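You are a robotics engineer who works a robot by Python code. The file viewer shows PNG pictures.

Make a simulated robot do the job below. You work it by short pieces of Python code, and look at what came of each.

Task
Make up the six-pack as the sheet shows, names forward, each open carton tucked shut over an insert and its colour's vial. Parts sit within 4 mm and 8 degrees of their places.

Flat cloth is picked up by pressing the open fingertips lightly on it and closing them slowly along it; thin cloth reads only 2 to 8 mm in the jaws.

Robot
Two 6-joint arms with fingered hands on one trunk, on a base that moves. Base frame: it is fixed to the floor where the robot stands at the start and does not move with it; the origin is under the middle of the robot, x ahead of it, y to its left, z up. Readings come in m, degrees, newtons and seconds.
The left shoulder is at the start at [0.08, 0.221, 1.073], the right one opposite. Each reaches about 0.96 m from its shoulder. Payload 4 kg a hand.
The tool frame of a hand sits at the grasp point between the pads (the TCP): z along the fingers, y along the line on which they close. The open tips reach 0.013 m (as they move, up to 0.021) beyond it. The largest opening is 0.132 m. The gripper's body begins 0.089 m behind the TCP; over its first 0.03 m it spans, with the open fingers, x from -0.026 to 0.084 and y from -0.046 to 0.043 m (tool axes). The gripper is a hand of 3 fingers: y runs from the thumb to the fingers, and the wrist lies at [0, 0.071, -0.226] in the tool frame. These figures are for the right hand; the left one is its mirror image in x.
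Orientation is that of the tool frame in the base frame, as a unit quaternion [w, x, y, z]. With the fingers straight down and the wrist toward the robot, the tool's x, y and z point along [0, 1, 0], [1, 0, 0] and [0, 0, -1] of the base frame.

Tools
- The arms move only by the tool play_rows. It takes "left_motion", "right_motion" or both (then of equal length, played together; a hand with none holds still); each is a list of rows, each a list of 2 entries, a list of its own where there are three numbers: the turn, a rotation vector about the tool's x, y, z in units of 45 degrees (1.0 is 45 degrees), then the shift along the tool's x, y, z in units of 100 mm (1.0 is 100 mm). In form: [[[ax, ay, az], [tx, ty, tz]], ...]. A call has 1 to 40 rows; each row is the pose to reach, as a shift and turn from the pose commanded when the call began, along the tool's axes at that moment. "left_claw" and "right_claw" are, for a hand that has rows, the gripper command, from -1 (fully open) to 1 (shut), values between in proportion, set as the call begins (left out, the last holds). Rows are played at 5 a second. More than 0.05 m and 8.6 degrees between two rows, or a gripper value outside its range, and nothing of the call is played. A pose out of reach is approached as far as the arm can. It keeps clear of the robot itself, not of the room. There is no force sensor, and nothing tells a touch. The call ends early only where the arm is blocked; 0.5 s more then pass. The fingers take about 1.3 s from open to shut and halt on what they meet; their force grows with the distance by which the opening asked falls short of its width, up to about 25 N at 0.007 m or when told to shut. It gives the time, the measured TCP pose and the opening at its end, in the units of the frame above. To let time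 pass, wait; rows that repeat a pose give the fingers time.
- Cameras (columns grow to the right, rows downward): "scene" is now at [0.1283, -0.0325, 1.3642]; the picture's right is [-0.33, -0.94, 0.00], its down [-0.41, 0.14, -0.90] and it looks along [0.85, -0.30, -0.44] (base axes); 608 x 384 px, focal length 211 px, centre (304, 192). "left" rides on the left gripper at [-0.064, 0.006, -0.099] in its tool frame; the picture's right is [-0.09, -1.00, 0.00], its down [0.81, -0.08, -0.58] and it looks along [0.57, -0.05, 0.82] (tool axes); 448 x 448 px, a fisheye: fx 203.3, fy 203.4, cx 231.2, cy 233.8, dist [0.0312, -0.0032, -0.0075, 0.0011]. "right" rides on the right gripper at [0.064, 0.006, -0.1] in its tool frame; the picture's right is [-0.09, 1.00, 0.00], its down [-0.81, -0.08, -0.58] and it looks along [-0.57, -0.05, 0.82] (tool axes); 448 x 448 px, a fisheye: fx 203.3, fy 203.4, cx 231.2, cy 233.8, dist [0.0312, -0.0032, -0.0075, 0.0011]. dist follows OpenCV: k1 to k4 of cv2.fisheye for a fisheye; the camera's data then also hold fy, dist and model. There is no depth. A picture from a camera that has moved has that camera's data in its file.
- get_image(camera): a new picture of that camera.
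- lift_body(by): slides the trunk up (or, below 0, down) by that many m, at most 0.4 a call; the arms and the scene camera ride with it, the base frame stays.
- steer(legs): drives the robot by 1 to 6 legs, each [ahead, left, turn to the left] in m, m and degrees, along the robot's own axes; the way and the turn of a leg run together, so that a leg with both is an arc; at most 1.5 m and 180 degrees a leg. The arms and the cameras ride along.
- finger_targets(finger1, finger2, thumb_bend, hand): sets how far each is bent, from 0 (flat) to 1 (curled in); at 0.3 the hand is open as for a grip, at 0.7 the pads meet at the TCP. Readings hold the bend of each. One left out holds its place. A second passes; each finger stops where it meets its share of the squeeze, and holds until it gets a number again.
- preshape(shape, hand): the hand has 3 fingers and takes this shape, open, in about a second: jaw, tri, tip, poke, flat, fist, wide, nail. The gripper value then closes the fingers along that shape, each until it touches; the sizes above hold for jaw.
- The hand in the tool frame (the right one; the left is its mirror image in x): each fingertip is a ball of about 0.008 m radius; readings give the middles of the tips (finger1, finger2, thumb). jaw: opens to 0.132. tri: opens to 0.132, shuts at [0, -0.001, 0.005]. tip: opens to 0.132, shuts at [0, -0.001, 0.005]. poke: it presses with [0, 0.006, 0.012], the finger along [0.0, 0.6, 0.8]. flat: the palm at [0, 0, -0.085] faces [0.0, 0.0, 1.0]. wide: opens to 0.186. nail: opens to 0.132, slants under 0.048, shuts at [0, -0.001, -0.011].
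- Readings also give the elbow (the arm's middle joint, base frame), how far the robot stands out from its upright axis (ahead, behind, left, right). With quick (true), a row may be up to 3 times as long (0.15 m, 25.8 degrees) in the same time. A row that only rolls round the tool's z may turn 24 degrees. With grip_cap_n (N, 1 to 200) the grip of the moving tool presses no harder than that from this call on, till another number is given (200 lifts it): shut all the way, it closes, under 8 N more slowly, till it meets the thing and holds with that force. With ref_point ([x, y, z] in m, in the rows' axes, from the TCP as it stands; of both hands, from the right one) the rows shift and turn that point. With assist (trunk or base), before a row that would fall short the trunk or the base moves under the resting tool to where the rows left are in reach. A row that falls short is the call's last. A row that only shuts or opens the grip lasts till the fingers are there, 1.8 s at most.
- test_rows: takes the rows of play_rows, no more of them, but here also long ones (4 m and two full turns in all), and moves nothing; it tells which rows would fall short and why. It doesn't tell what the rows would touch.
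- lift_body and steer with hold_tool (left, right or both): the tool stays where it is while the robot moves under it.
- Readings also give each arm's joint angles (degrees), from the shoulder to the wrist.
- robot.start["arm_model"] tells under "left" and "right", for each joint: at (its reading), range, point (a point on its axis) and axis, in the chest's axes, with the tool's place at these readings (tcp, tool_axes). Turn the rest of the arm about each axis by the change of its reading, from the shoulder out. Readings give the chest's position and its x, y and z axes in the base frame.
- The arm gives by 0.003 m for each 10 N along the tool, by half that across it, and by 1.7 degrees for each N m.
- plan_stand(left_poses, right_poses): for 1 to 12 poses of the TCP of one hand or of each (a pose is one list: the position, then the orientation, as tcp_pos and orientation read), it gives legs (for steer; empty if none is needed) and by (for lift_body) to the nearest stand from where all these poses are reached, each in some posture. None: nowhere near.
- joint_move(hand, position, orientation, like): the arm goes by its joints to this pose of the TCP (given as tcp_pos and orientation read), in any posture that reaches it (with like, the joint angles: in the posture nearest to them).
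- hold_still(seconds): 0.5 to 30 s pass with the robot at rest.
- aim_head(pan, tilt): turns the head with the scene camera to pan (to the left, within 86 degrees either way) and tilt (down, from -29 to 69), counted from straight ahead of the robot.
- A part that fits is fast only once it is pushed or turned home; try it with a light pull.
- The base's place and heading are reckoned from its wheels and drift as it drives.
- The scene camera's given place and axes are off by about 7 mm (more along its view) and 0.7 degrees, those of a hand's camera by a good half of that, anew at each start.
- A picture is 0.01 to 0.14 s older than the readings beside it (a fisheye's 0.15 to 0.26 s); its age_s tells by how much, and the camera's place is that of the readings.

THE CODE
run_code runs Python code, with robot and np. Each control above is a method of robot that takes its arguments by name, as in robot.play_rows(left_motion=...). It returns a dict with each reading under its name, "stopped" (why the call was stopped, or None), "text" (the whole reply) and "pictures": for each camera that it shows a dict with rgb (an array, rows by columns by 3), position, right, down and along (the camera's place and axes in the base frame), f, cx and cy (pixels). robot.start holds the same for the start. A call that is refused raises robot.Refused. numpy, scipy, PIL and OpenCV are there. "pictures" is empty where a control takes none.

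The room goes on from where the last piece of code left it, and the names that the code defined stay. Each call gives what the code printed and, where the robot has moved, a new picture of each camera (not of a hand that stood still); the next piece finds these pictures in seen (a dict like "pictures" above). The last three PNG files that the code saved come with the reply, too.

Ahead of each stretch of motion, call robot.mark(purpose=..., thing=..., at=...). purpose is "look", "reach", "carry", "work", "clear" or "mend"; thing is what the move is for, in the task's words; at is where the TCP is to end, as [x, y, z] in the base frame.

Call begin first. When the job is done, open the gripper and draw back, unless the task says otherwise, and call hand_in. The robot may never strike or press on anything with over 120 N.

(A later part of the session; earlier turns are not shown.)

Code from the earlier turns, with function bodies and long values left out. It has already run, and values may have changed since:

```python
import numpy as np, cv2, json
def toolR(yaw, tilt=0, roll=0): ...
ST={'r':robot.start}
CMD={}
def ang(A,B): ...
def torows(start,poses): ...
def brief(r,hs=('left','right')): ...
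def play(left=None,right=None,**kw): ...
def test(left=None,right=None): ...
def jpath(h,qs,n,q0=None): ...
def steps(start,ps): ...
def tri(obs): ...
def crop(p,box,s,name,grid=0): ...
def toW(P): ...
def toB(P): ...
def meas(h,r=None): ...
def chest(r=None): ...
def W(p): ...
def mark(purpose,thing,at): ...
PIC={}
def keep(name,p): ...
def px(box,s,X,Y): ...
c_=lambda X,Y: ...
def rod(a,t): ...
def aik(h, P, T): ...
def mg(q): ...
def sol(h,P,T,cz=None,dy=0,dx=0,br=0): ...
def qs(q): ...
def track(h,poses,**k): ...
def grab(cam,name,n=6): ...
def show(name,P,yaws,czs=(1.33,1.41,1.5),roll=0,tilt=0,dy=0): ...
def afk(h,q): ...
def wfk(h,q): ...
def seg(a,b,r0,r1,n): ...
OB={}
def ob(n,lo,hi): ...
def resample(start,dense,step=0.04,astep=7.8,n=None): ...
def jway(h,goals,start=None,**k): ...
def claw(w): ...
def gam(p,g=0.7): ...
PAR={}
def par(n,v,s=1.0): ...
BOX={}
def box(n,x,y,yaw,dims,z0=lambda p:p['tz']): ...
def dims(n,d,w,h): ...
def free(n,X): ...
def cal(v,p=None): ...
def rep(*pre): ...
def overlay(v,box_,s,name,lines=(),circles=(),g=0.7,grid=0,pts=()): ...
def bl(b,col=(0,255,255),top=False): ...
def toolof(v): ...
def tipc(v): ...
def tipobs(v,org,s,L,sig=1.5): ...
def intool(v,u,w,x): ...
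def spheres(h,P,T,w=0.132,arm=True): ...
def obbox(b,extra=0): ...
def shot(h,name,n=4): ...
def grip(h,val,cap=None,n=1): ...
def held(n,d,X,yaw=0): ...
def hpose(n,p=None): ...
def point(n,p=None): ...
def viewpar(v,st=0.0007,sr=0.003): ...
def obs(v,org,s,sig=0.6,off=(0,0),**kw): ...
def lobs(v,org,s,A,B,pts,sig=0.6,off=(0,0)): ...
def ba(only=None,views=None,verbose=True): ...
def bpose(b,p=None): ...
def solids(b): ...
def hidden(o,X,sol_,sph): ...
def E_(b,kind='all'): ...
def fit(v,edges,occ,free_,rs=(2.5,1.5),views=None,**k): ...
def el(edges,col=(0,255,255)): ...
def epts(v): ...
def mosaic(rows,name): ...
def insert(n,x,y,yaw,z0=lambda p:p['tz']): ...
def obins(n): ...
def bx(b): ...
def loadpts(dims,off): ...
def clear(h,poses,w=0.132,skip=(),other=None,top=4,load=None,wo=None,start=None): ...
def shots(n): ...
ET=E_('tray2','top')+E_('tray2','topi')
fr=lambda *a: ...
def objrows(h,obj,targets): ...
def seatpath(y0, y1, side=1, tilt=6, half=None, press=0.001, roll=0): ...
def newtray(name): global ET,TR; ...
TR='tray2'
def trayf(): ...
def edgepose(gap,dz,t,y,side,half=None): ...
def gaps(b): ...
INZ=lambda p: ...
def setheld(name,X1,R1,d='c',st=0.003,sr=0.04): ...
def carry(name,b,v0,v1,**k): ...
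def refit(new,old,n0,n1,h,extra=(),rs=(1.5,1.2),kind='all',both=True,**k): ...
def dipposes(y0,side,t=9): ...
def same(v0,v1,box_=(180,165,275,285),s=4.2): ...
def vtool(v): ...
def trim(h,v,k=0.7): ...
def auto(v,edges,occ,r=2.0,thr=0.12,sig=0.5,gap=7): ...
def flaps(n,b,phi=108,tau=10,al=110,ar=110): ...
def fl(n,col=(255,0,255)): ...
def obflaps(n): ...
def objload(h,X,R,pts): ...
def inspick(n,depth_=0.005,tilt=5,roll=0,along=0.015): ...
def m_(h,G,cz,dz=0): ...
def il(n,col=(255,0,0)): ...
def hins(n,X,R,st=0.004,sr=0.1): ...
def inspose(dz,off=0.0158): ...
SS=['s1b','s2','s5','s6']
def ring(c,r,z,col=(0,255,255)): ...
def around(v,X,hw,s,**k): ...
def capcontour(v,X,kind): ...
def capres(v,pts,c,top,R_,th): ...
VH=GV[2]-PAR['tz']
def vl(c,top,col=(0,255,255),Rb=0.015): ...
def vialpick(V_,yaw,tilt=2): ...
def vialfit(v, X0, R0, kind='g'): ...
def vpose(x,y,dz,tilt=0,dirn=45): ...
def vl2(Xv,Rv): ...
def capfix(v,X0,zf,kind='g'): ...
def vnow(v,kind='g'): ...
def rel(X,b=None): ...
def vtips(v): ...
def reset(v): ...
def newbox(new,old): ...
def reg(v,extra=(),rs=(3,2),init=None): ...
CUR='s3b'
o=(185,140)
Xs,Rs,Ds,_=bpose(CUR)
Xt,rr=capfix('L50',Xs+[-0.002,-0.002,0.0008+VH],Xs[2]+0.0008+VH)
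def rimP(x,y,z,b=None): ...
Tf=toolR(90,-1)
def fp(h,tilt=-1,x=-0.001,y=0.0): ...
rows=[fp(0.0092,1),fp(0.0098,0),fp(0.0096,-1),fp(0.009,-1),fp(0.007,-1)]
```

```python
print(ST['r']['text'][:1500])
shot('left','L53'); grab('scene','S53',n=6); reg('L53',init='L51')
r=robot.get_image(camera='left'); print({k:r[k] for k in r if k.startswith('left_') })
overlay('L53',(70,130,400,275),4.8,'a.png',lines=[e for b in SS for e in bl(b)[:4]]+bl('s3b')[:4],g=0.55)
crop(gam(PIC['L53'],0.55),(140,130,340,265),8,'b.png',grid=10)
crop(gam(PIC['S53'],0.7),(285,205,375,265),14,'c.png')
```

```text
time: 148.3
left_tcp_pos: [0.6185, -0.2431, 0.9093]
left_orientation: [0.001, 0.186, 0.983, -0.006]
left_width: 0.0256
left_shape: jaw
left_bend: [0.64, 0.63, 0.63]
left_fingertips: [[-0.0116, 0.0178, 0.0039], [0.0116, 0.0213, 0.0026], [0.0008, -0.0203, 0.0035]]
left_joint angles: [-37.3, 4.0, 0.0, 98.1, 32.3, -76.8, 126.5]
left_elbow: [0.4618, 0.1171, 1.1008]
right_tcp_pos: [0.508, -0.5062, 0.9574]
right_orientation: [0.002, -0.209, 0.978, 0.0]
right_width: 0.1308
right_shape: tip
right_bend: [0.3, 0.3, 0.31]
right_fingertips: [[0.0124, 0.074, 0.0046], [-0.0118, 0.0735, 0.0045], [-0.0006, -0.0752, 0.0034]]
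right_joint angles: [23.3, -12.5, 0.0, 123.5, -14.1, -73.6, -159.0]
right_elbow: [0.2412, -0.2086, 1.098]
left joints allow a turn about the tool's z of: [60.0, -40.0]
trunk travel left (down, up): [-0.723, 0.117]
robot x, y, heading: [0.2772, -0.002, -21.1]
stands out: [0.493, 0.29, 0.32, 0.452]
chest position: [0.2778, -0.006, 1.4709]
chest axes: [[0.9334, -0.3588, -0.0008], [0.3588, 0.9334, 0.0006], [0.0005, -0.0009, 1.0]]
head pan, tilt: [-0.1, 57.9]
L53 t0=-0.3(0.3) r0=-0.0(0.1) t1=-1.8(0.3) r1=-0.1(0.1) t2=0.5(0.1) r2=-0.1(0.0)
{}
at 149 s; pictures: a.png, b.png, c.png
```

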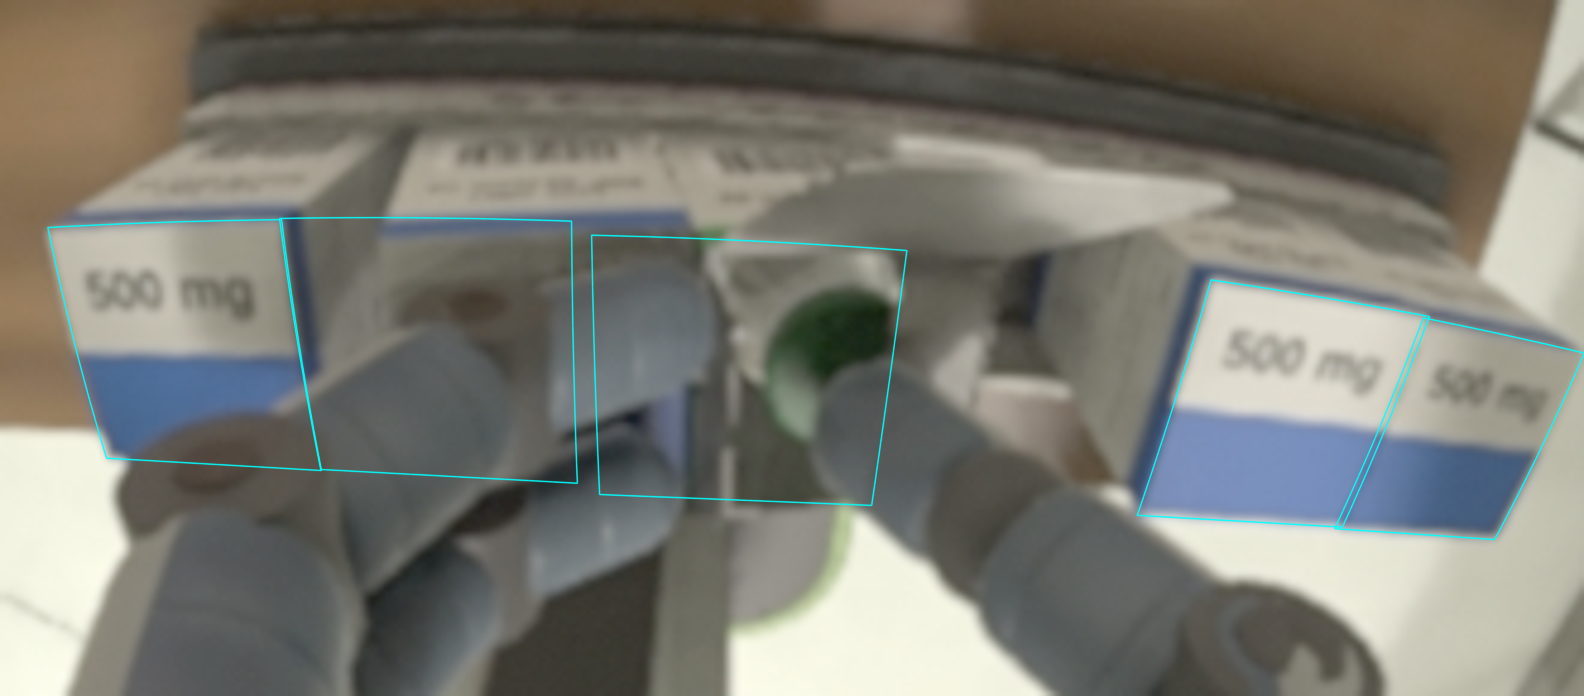

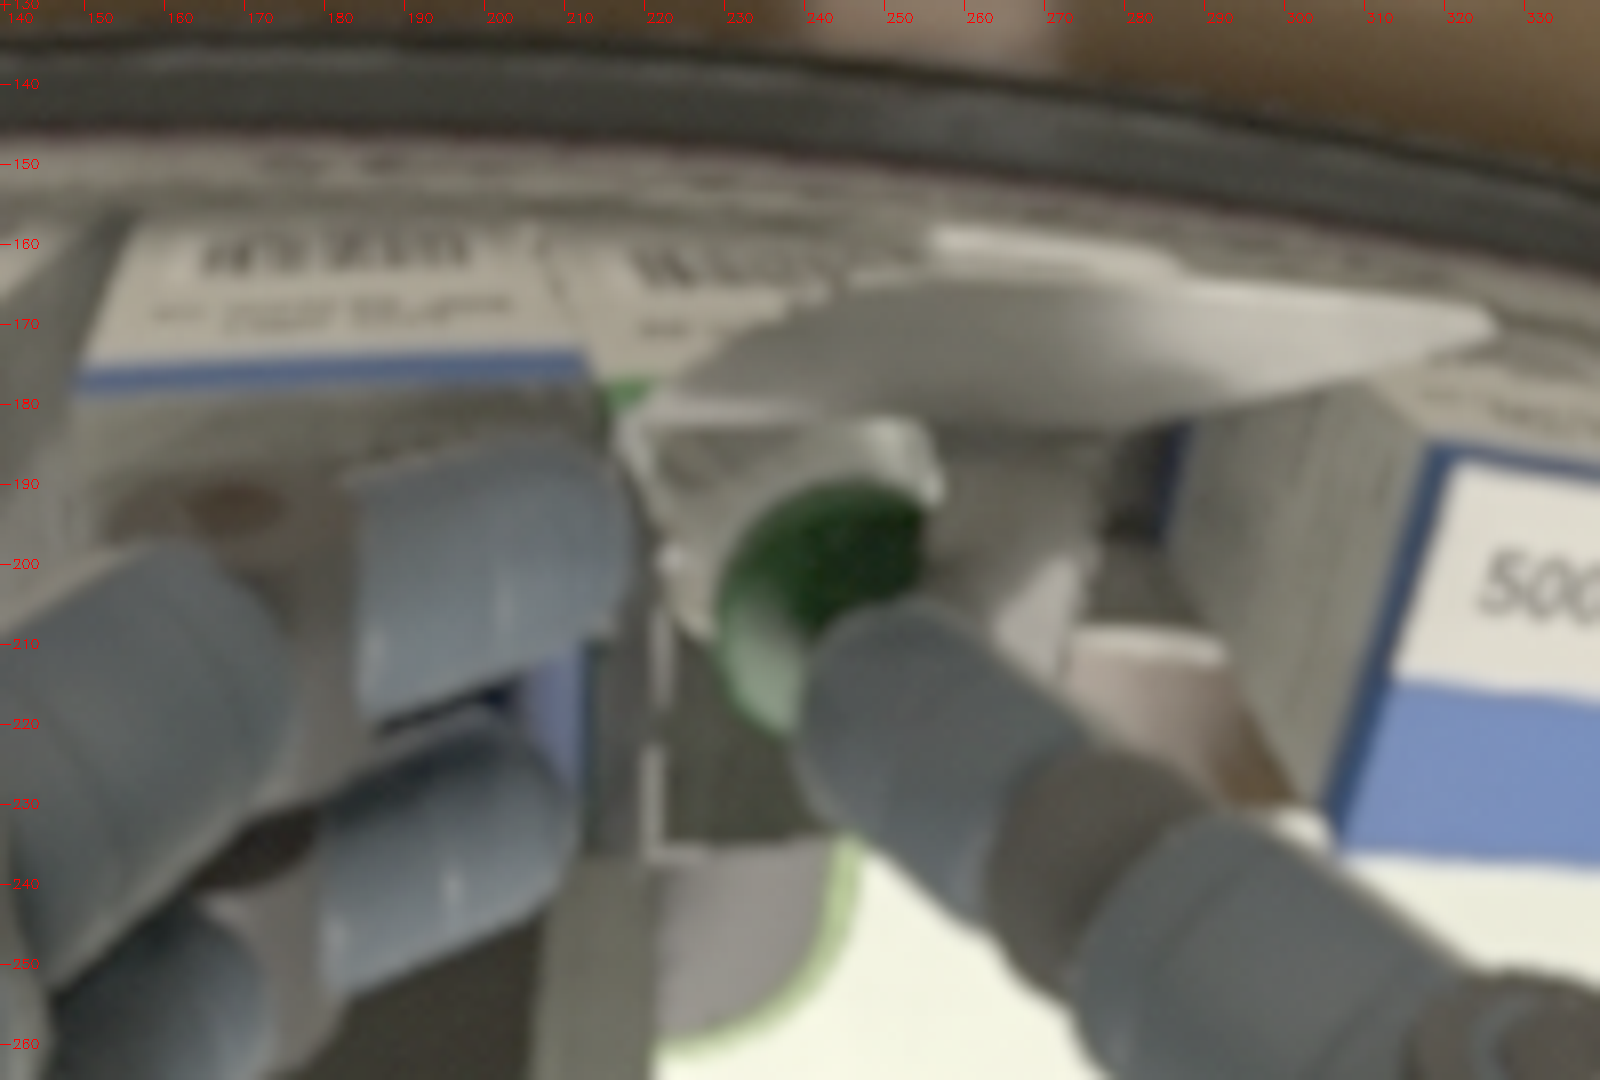

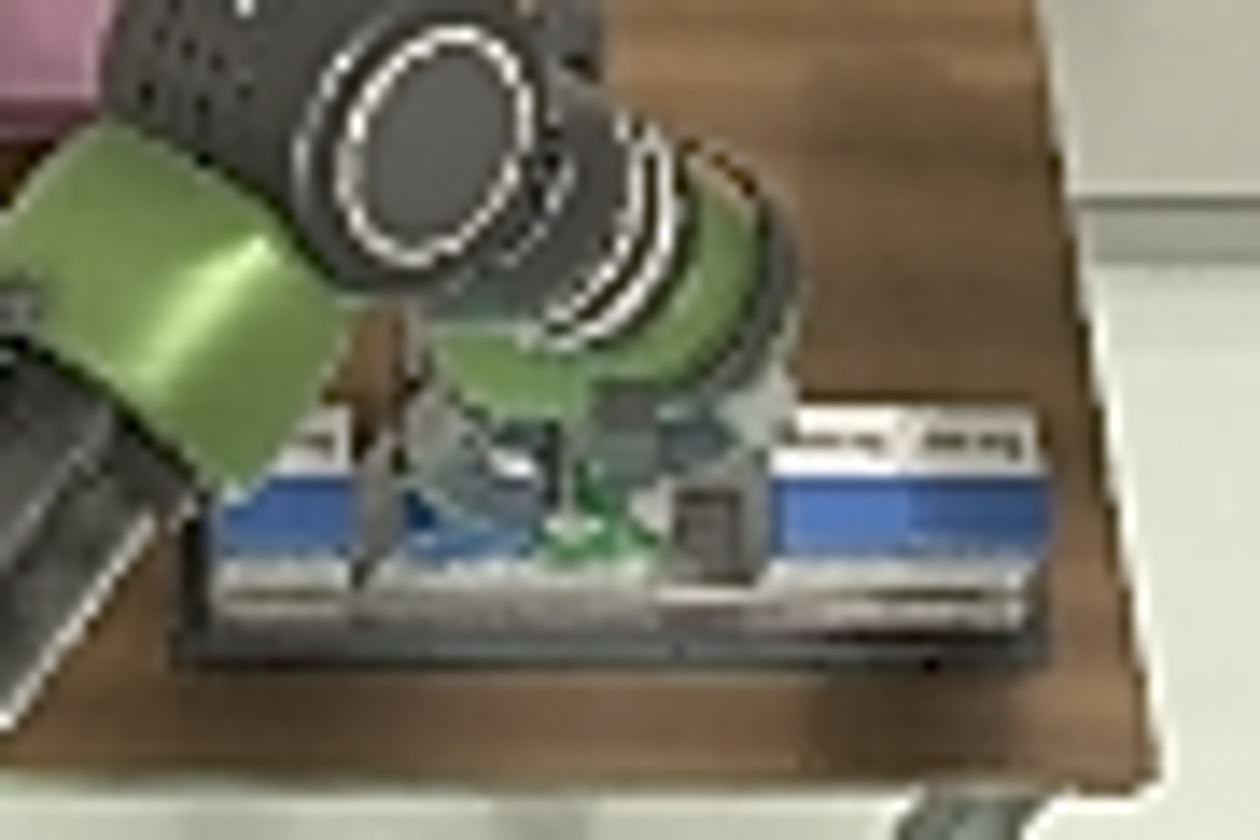

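```python
P,T=CMD['left']
rows=[(P+[0,y,z],T) for y,z in((0.002,0.0005),(0.005,0.001),(0.008,0.0012),(0.0105,0.0014),(0.0125,0.0016))]
mark('mend','blue carton and green carton',rows[-1][0])
r=play(left=rows)
shot('left','L54'); reg('L54',init='L51'); print(PIC['L54']['tips'],rel(vtips('L54')))
overlay('L54',(70,130,400,275),4.8,'a.png',lines=[e for b in SS for e in bl(b)[:4]]+bl('s3b')[:4],g=0.55)
crop(gam(PIC['L54'],0.55),(140,130,340,265),8,'b.png',grid=10)
```

```text
t 150.4 stopped None chest [0.2783, -0.0064, 1.4709]
  left [ 0.4042 -0.0884  0.9074] err mm [-2.  -0.7 -0.5] deg 0.3 w 0.006 q [-35.8, 2.6, 0.0, 99.4, 33.2, -77.3, 125.1]
L54 t0=0.1(0.3) r0=0.0(0.1) t1=-1.2(0.3) r1=-0.1(0.1) t2=0.3(0.2) r2=-0.1(0.0)
[[-0.0116  0.0068  0.0033]
 [ 0.0125  0.0081  0.003 ]
 [ 0.0002 -0.0066  0.0021]] [[ 10.8  16.2   9.2]
 [-13.3  18.2   9.4]
 [ -1.4   3.2  10.6]]
at 150 s; pictures: scene, left, a.png, b.png
```

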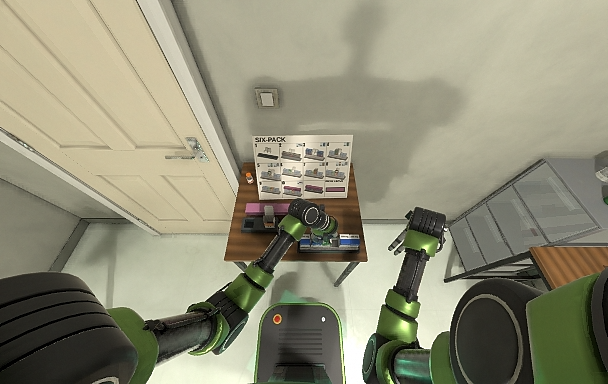

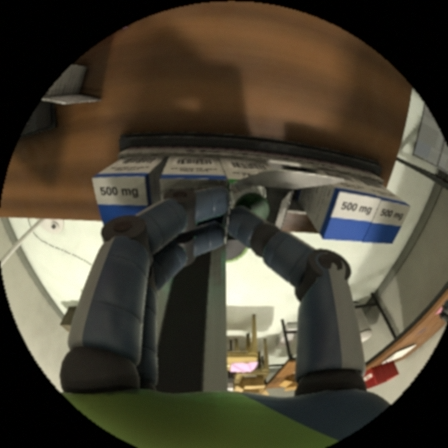

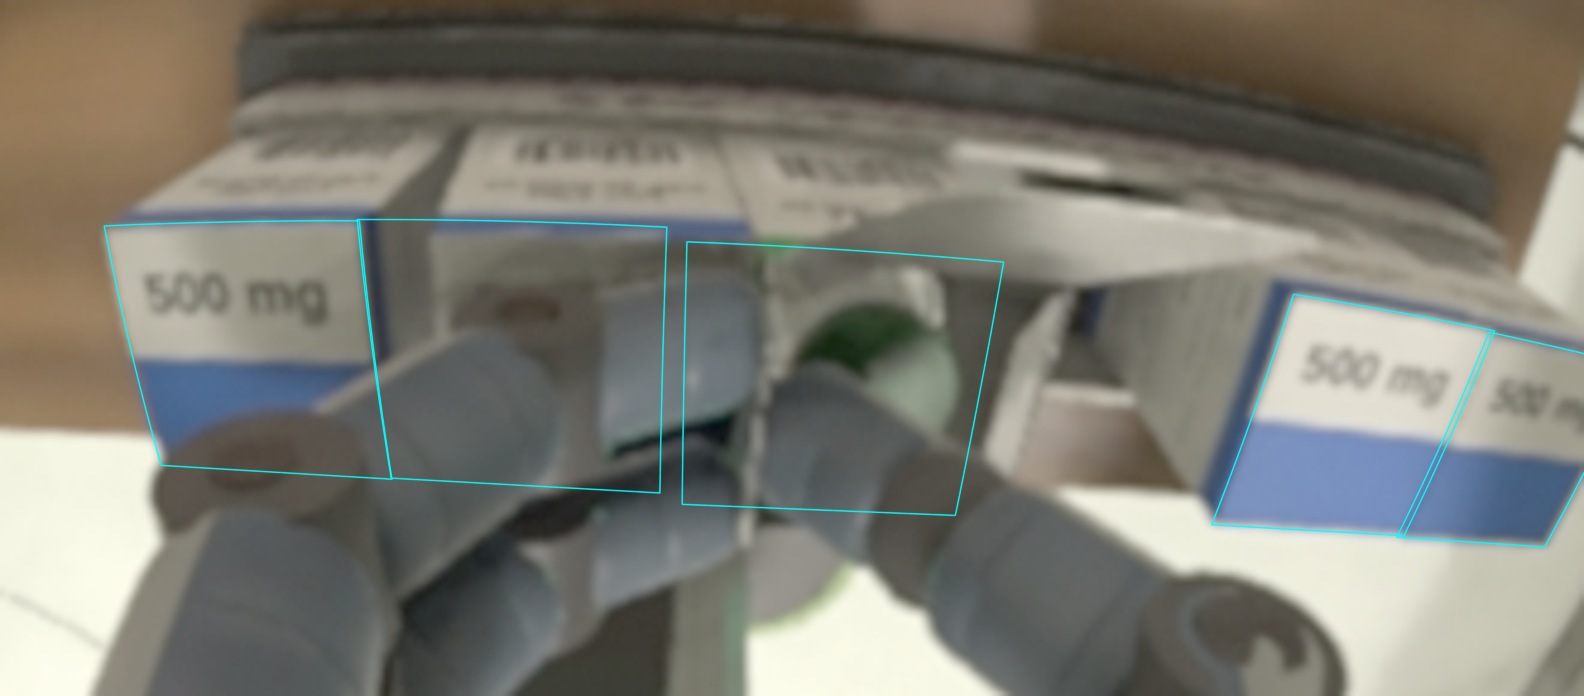

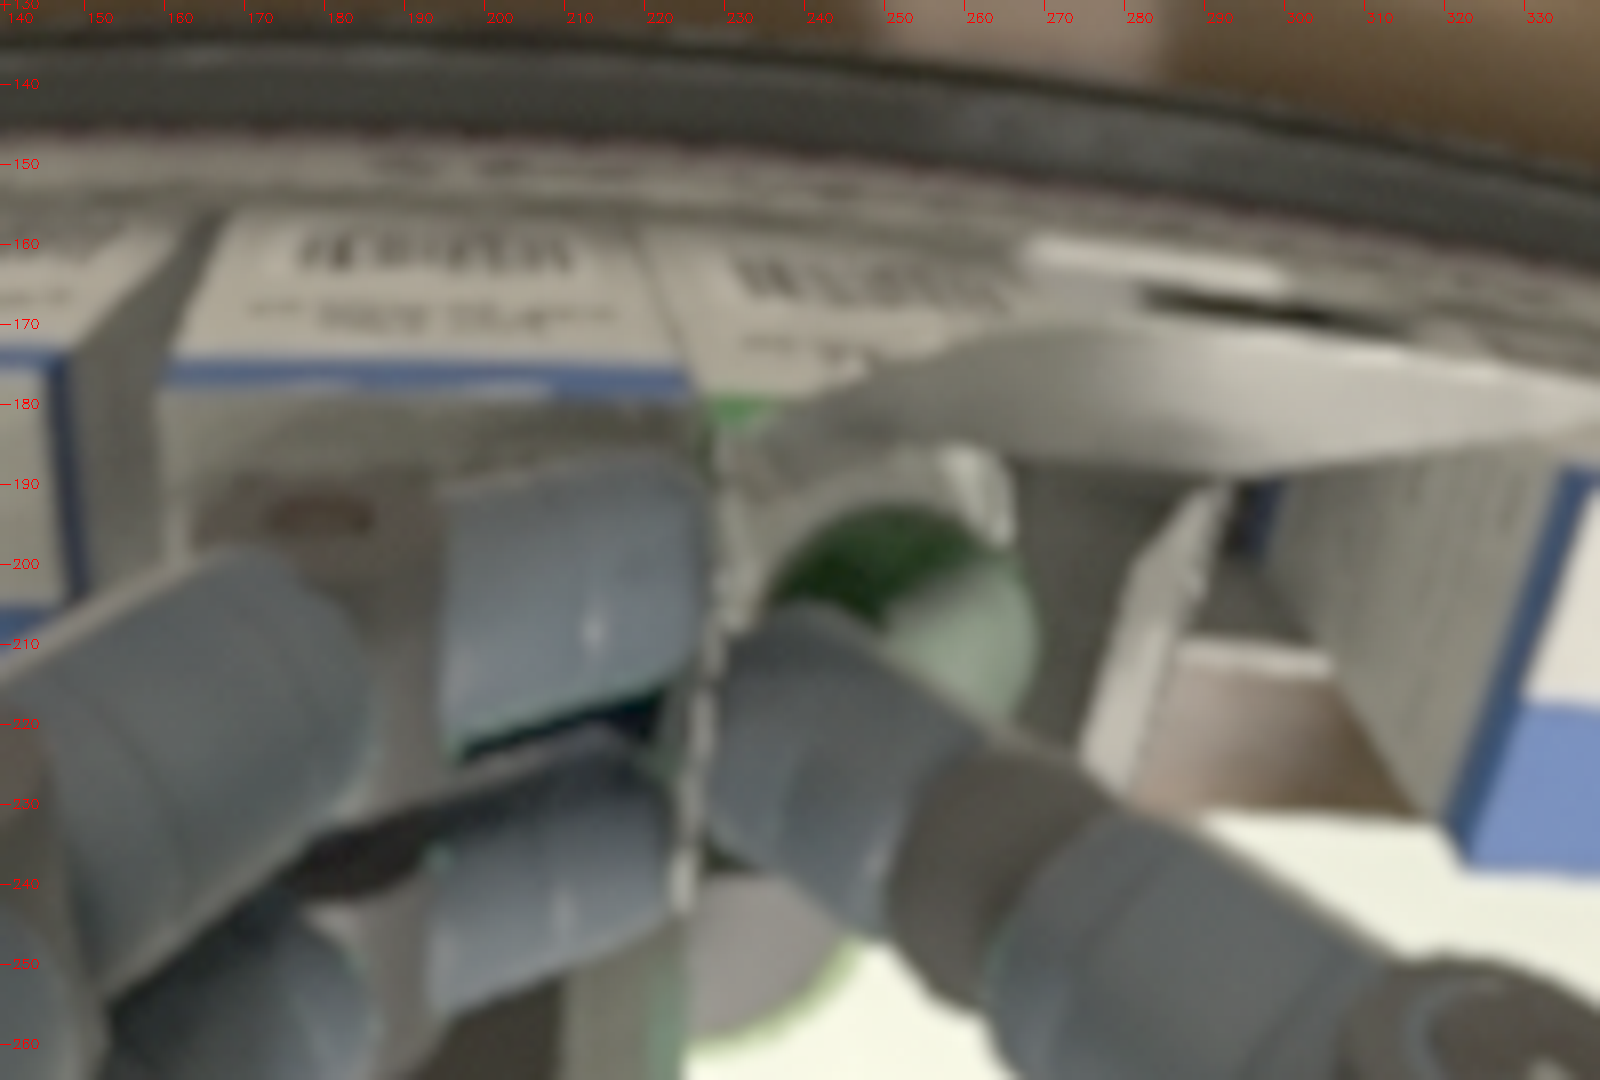

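```python
P,T=CMD['left']
rows=[(P+[0.0003*i,y,z],T) for i,(y,z) in enumerate(((0.002,0.0),(0.005,0.0003),(0.0075,0.0005),(0.009,0.0006)))]
r=play(left=rows)
shot('left','L55'); reg('L55',init='L54'); print(PIC['L55']['tips'],rel(vtips('L55')))
overlay('L55',(70,130,420,275),4.5,'a.png',lines=[e for b in SS for e in bl(b)[:4]]+bl('s3b')[:4],g=0.55)
crop(gam(PIC['L55'],0.55),(140,130,340,265),8,'b.png',grid=10)
```

```text
t 151.4 stopped None chest [0.2782, -0.0062, 1.4708]
  left [ 0.4058 -0.0808  0.9078] err mm [-1.3 -2.1 -0.7] deg 0.3 w 0.0062 q [-34.7, 2.1, 0.0, 100.1, 33.7, -78.1, 124.3]
L55 t0=0.3(0.3) r0=-0.2(0.1) t1=-0.0(0.3) r1=0.2(0.1) t2=-0.7(0.2) r2=-0.1(0.0)
[[-0.0116  0.0068  0.0033]
 [ 0.0125  0.0081  0.003 ]
 [-0.0002 -0.0059  0.0012]] [[ 12.1  25.6  10.3]
 [-12.   27.6  10.6]
 [  0.3  13.3  12.7]]
at 151 s; pictures: scene, left, a.png, b.png
```

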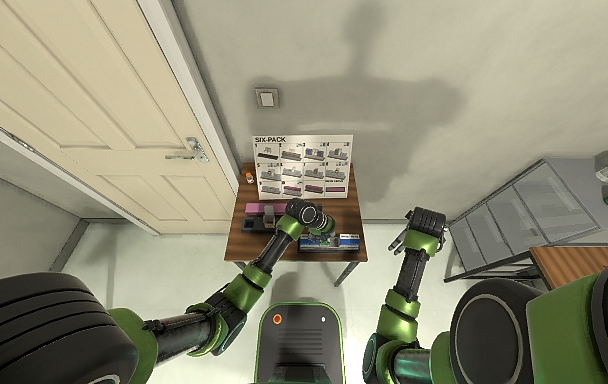

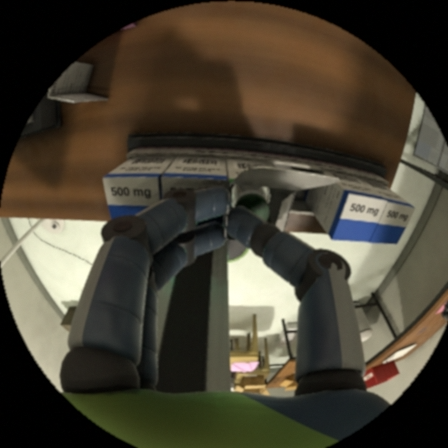

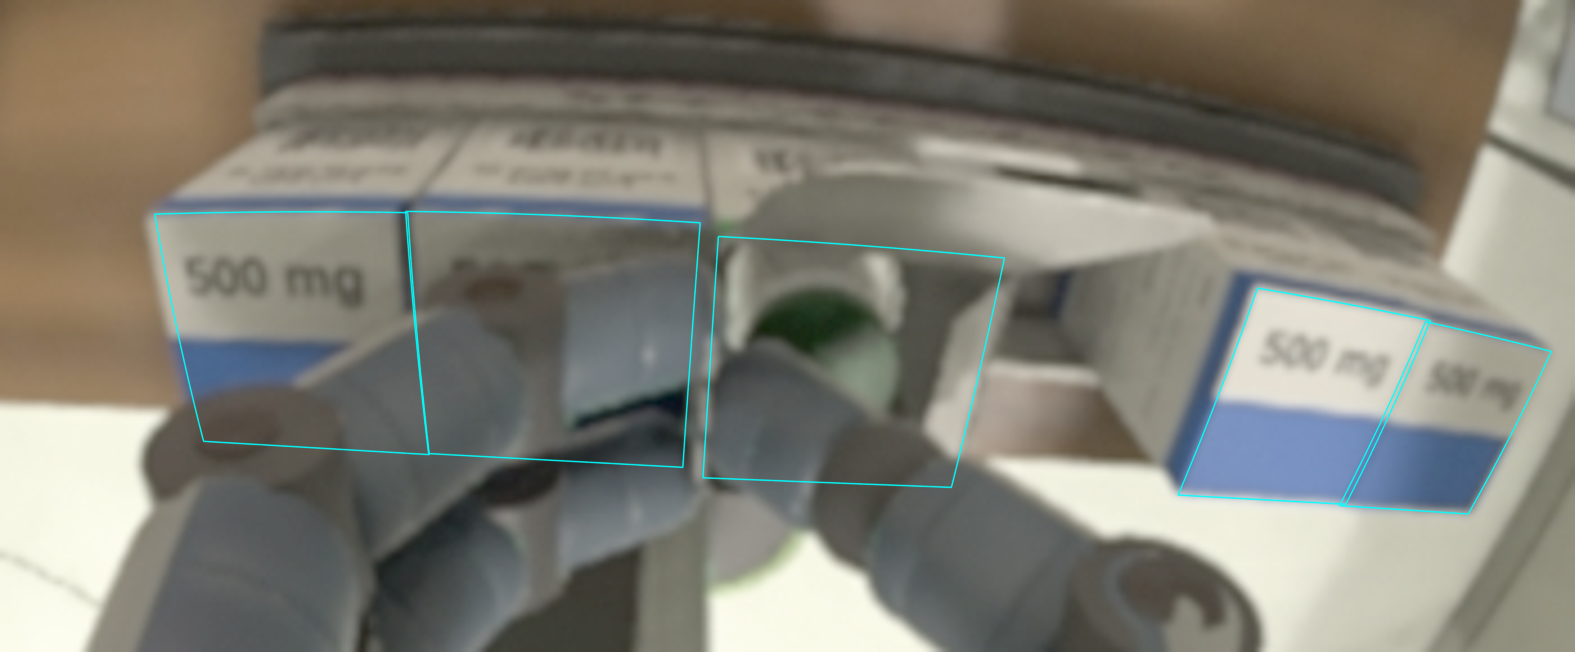

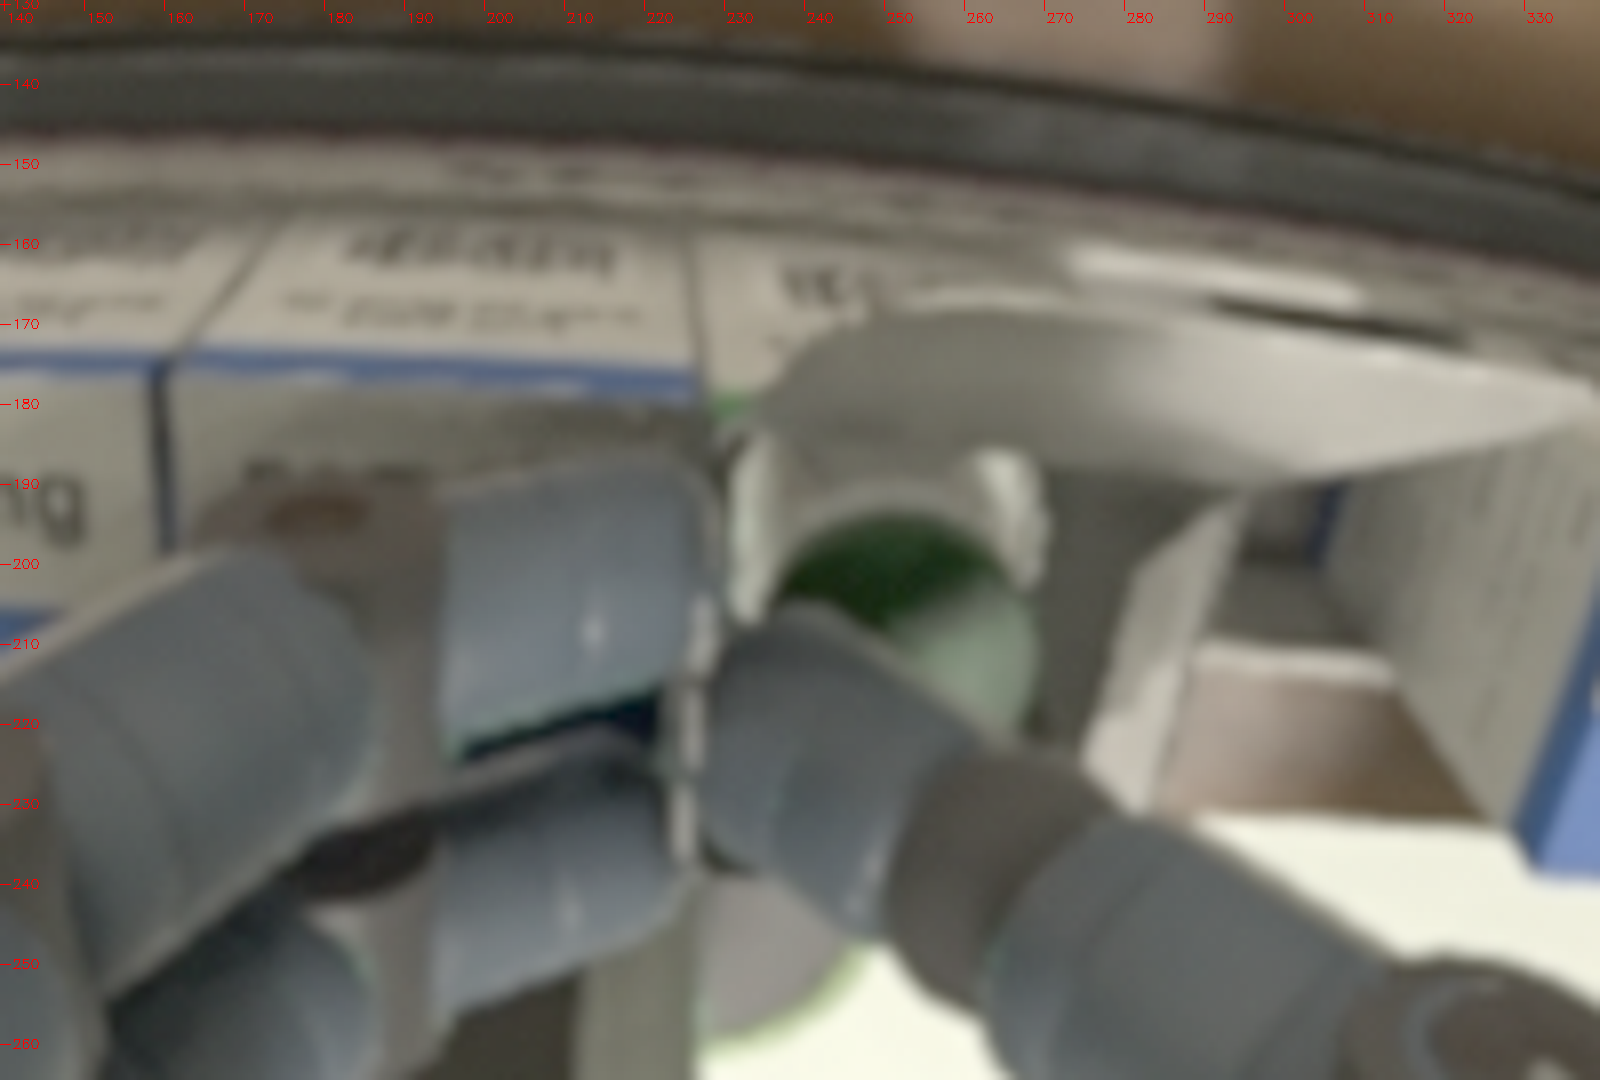

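```python
print(ST['r']['left_bend'])
r=robot.finger_targets(thumb_bend=0.675,hand='left'); ST['r']=r; print(r['left_fingertips'])
P,T=CMD['left']
r=play(left=[(P+[0,0.0005,0.005],T),(P+[0,0.0005,0.009],T)])
rows=[fp(0.020,0,y=0.016),fp(0.021,0,y=0.011),fp(0.021,0,y=0.005),fp(0.019,0,y=0.001),fp(0.015,0),fp(0.0128,0)]
r=play(left=rows,left_claw=claw(0.052))
shot('left','L56'); reg('L56',init='L54'); print(PIC['L56']['tips'],rel(vtips('L56')))
overlay('L56',(70,130,420,275),4.5,'a.png',lines=[e for b in SS for e in bl(b)[:4]]+bl('s3b')[:4],g=0.55)
crop(gam(PIC['L56'],0.55),(140,130,340,265),8,'b.png',grid=10)
```

```text
[0.71, 0.71, 0.76]
[[-0.0116, 0.0068, 0.0033], [0.0125, 0.0081, 0.003], [0.0002, -0.0207, 0.0048]]
t 153.3 stopped None chest [0.2789, -0.0068, 1.4719]
  left [ 0.4058 -0.0775  0.9167] err mm [-1.3  0.7 -0.8] deg 0.4 w 0.0105 q [-34.5, 1.9, 0.0, 101.6, 33.5, -79.3, 124.9]
t 154.8 stopped None chest [0.2791, -0.007, 1.4719]
  left [ 0.4033 -0.101   0.9111] err mm [-2.9 -0.7 -1. ] deg 0.5 w 0.051 q [-37.8, 4.2, 0.0, 98.3, 31.4, -77.5, 127.3]
L56 t0=-0.0(0.3) r0=-0.1(0.1) t1=-1.3(0.3) r1=-0.0(0.1) t2=-2.5(0.2) r2=-0.1(0.0)
[[-0.0124  0.0342  0.0053]
 [ 0.0119  0.0332  0.0059]
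 [ 0.0006 -0.0349  0.0046]] [[ 12.1  32.5  12. ]
 [-12.3  32.3  11.4]
 [ -3.  -36.1  12.7]]
at 155 s; pictures: scene, left, a.png, b.png
```

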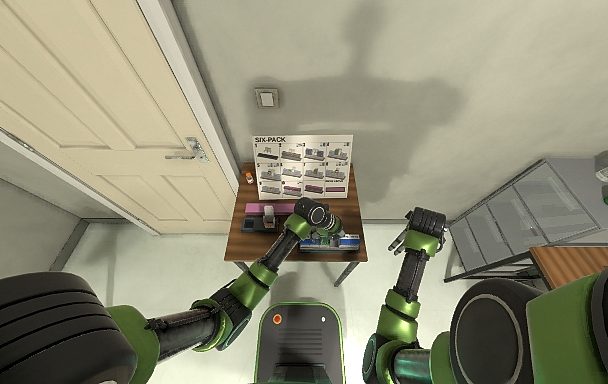

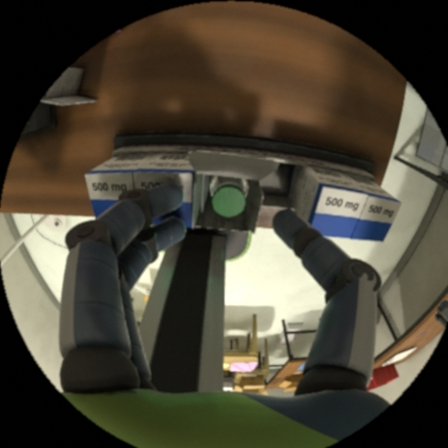

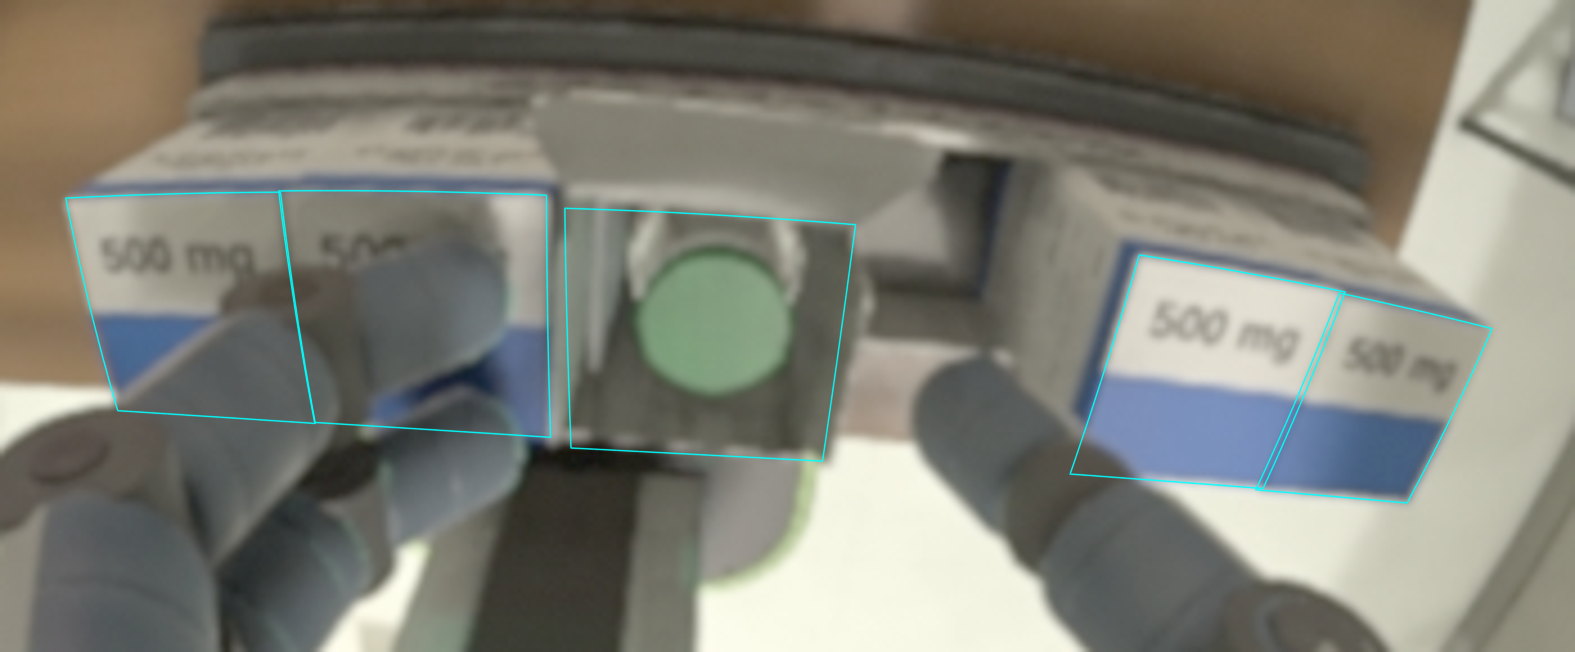

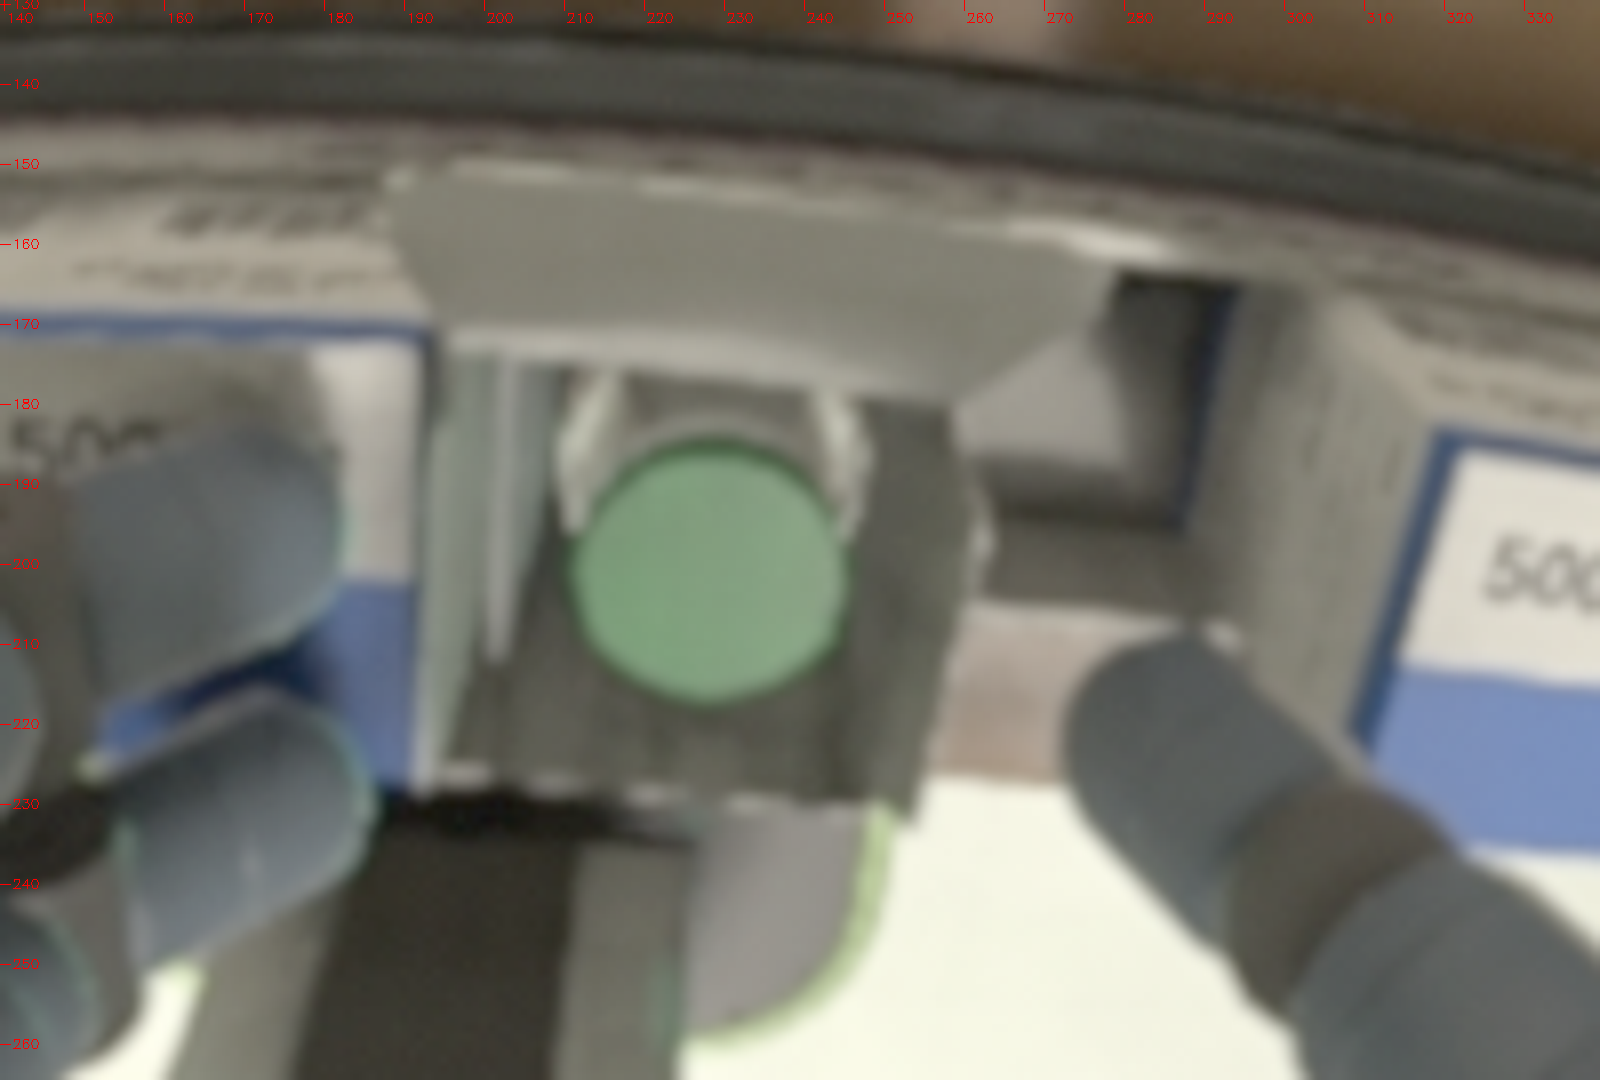

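```python
mark('work','side flaps of the green carton',fp(0.007)[0])
P,T=CMD['left']
r=play(left=[(P+[0.0005,0.0012,0],T)],left_claw=claw(0.002),grip_cap_n=10)
if r['left_width']>0.005: r=grip('left',claw(0.002))
shot('left','L57'); reg('L57',init='L56'); print(PIC['L57']['tips'],rel(vtips('L57')))
overlay('L57',(70,130,420,275),4.5,'a.png',lines=[e for b in SS for e in bl(b)[:4]]+bl('s3b')[:4],g=0.55)
crop(gam(PIC['L57'],0.55),(140,130,340,265),8,'b.png',grid=10)
```

```text
t 155.6 stopped None chest [0.2789, -0.0067, 1.472]
  left [ 0.4049 -0.1011  0.9119] err mm [-1.8 -2.1 -0.2] deg 0.4 w 0.033 q [-37.6, 4.1, 0.0, 98.5, 31.5, -77.7, 127.2]
t 156.4 stopped None chest [0.279, -0.0069, 1.4719]
  left [ 0.4029 -0.1016  0.9096] err mm [-3.8 -2.5 -2.5] deg 0.4 w 0.0052 q [-37.6, 4.0, 0.0, 98.4, 31.5, -77.5, 127.1]
  tips [[-0.012, 0.013, 0.005], [0.0119, 0.0134, 0.0051], [0.0003, -0.0104, 0.0046]] [0.67, 0.67, 0.7]
L57 t0=-0.2(0.3) r0=-0.1(0.1) t1=-1.8(0.3) r1=-0.1(0.1) t2=-0.5(0.1) r2=-0.2(0.0)
[[-0.012   0.013   0.005 ]
 [ 0.0119  0.0134  0.0051]
 [ 0.0003 -0.0104  0.0046]] [[ 10.8  12.8  10.1]
 [-13.   14.   10. ]
 [ -2.2 -10.2  10.5]]
at 157 s; pictures: scene, left, a.png, b.png
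```

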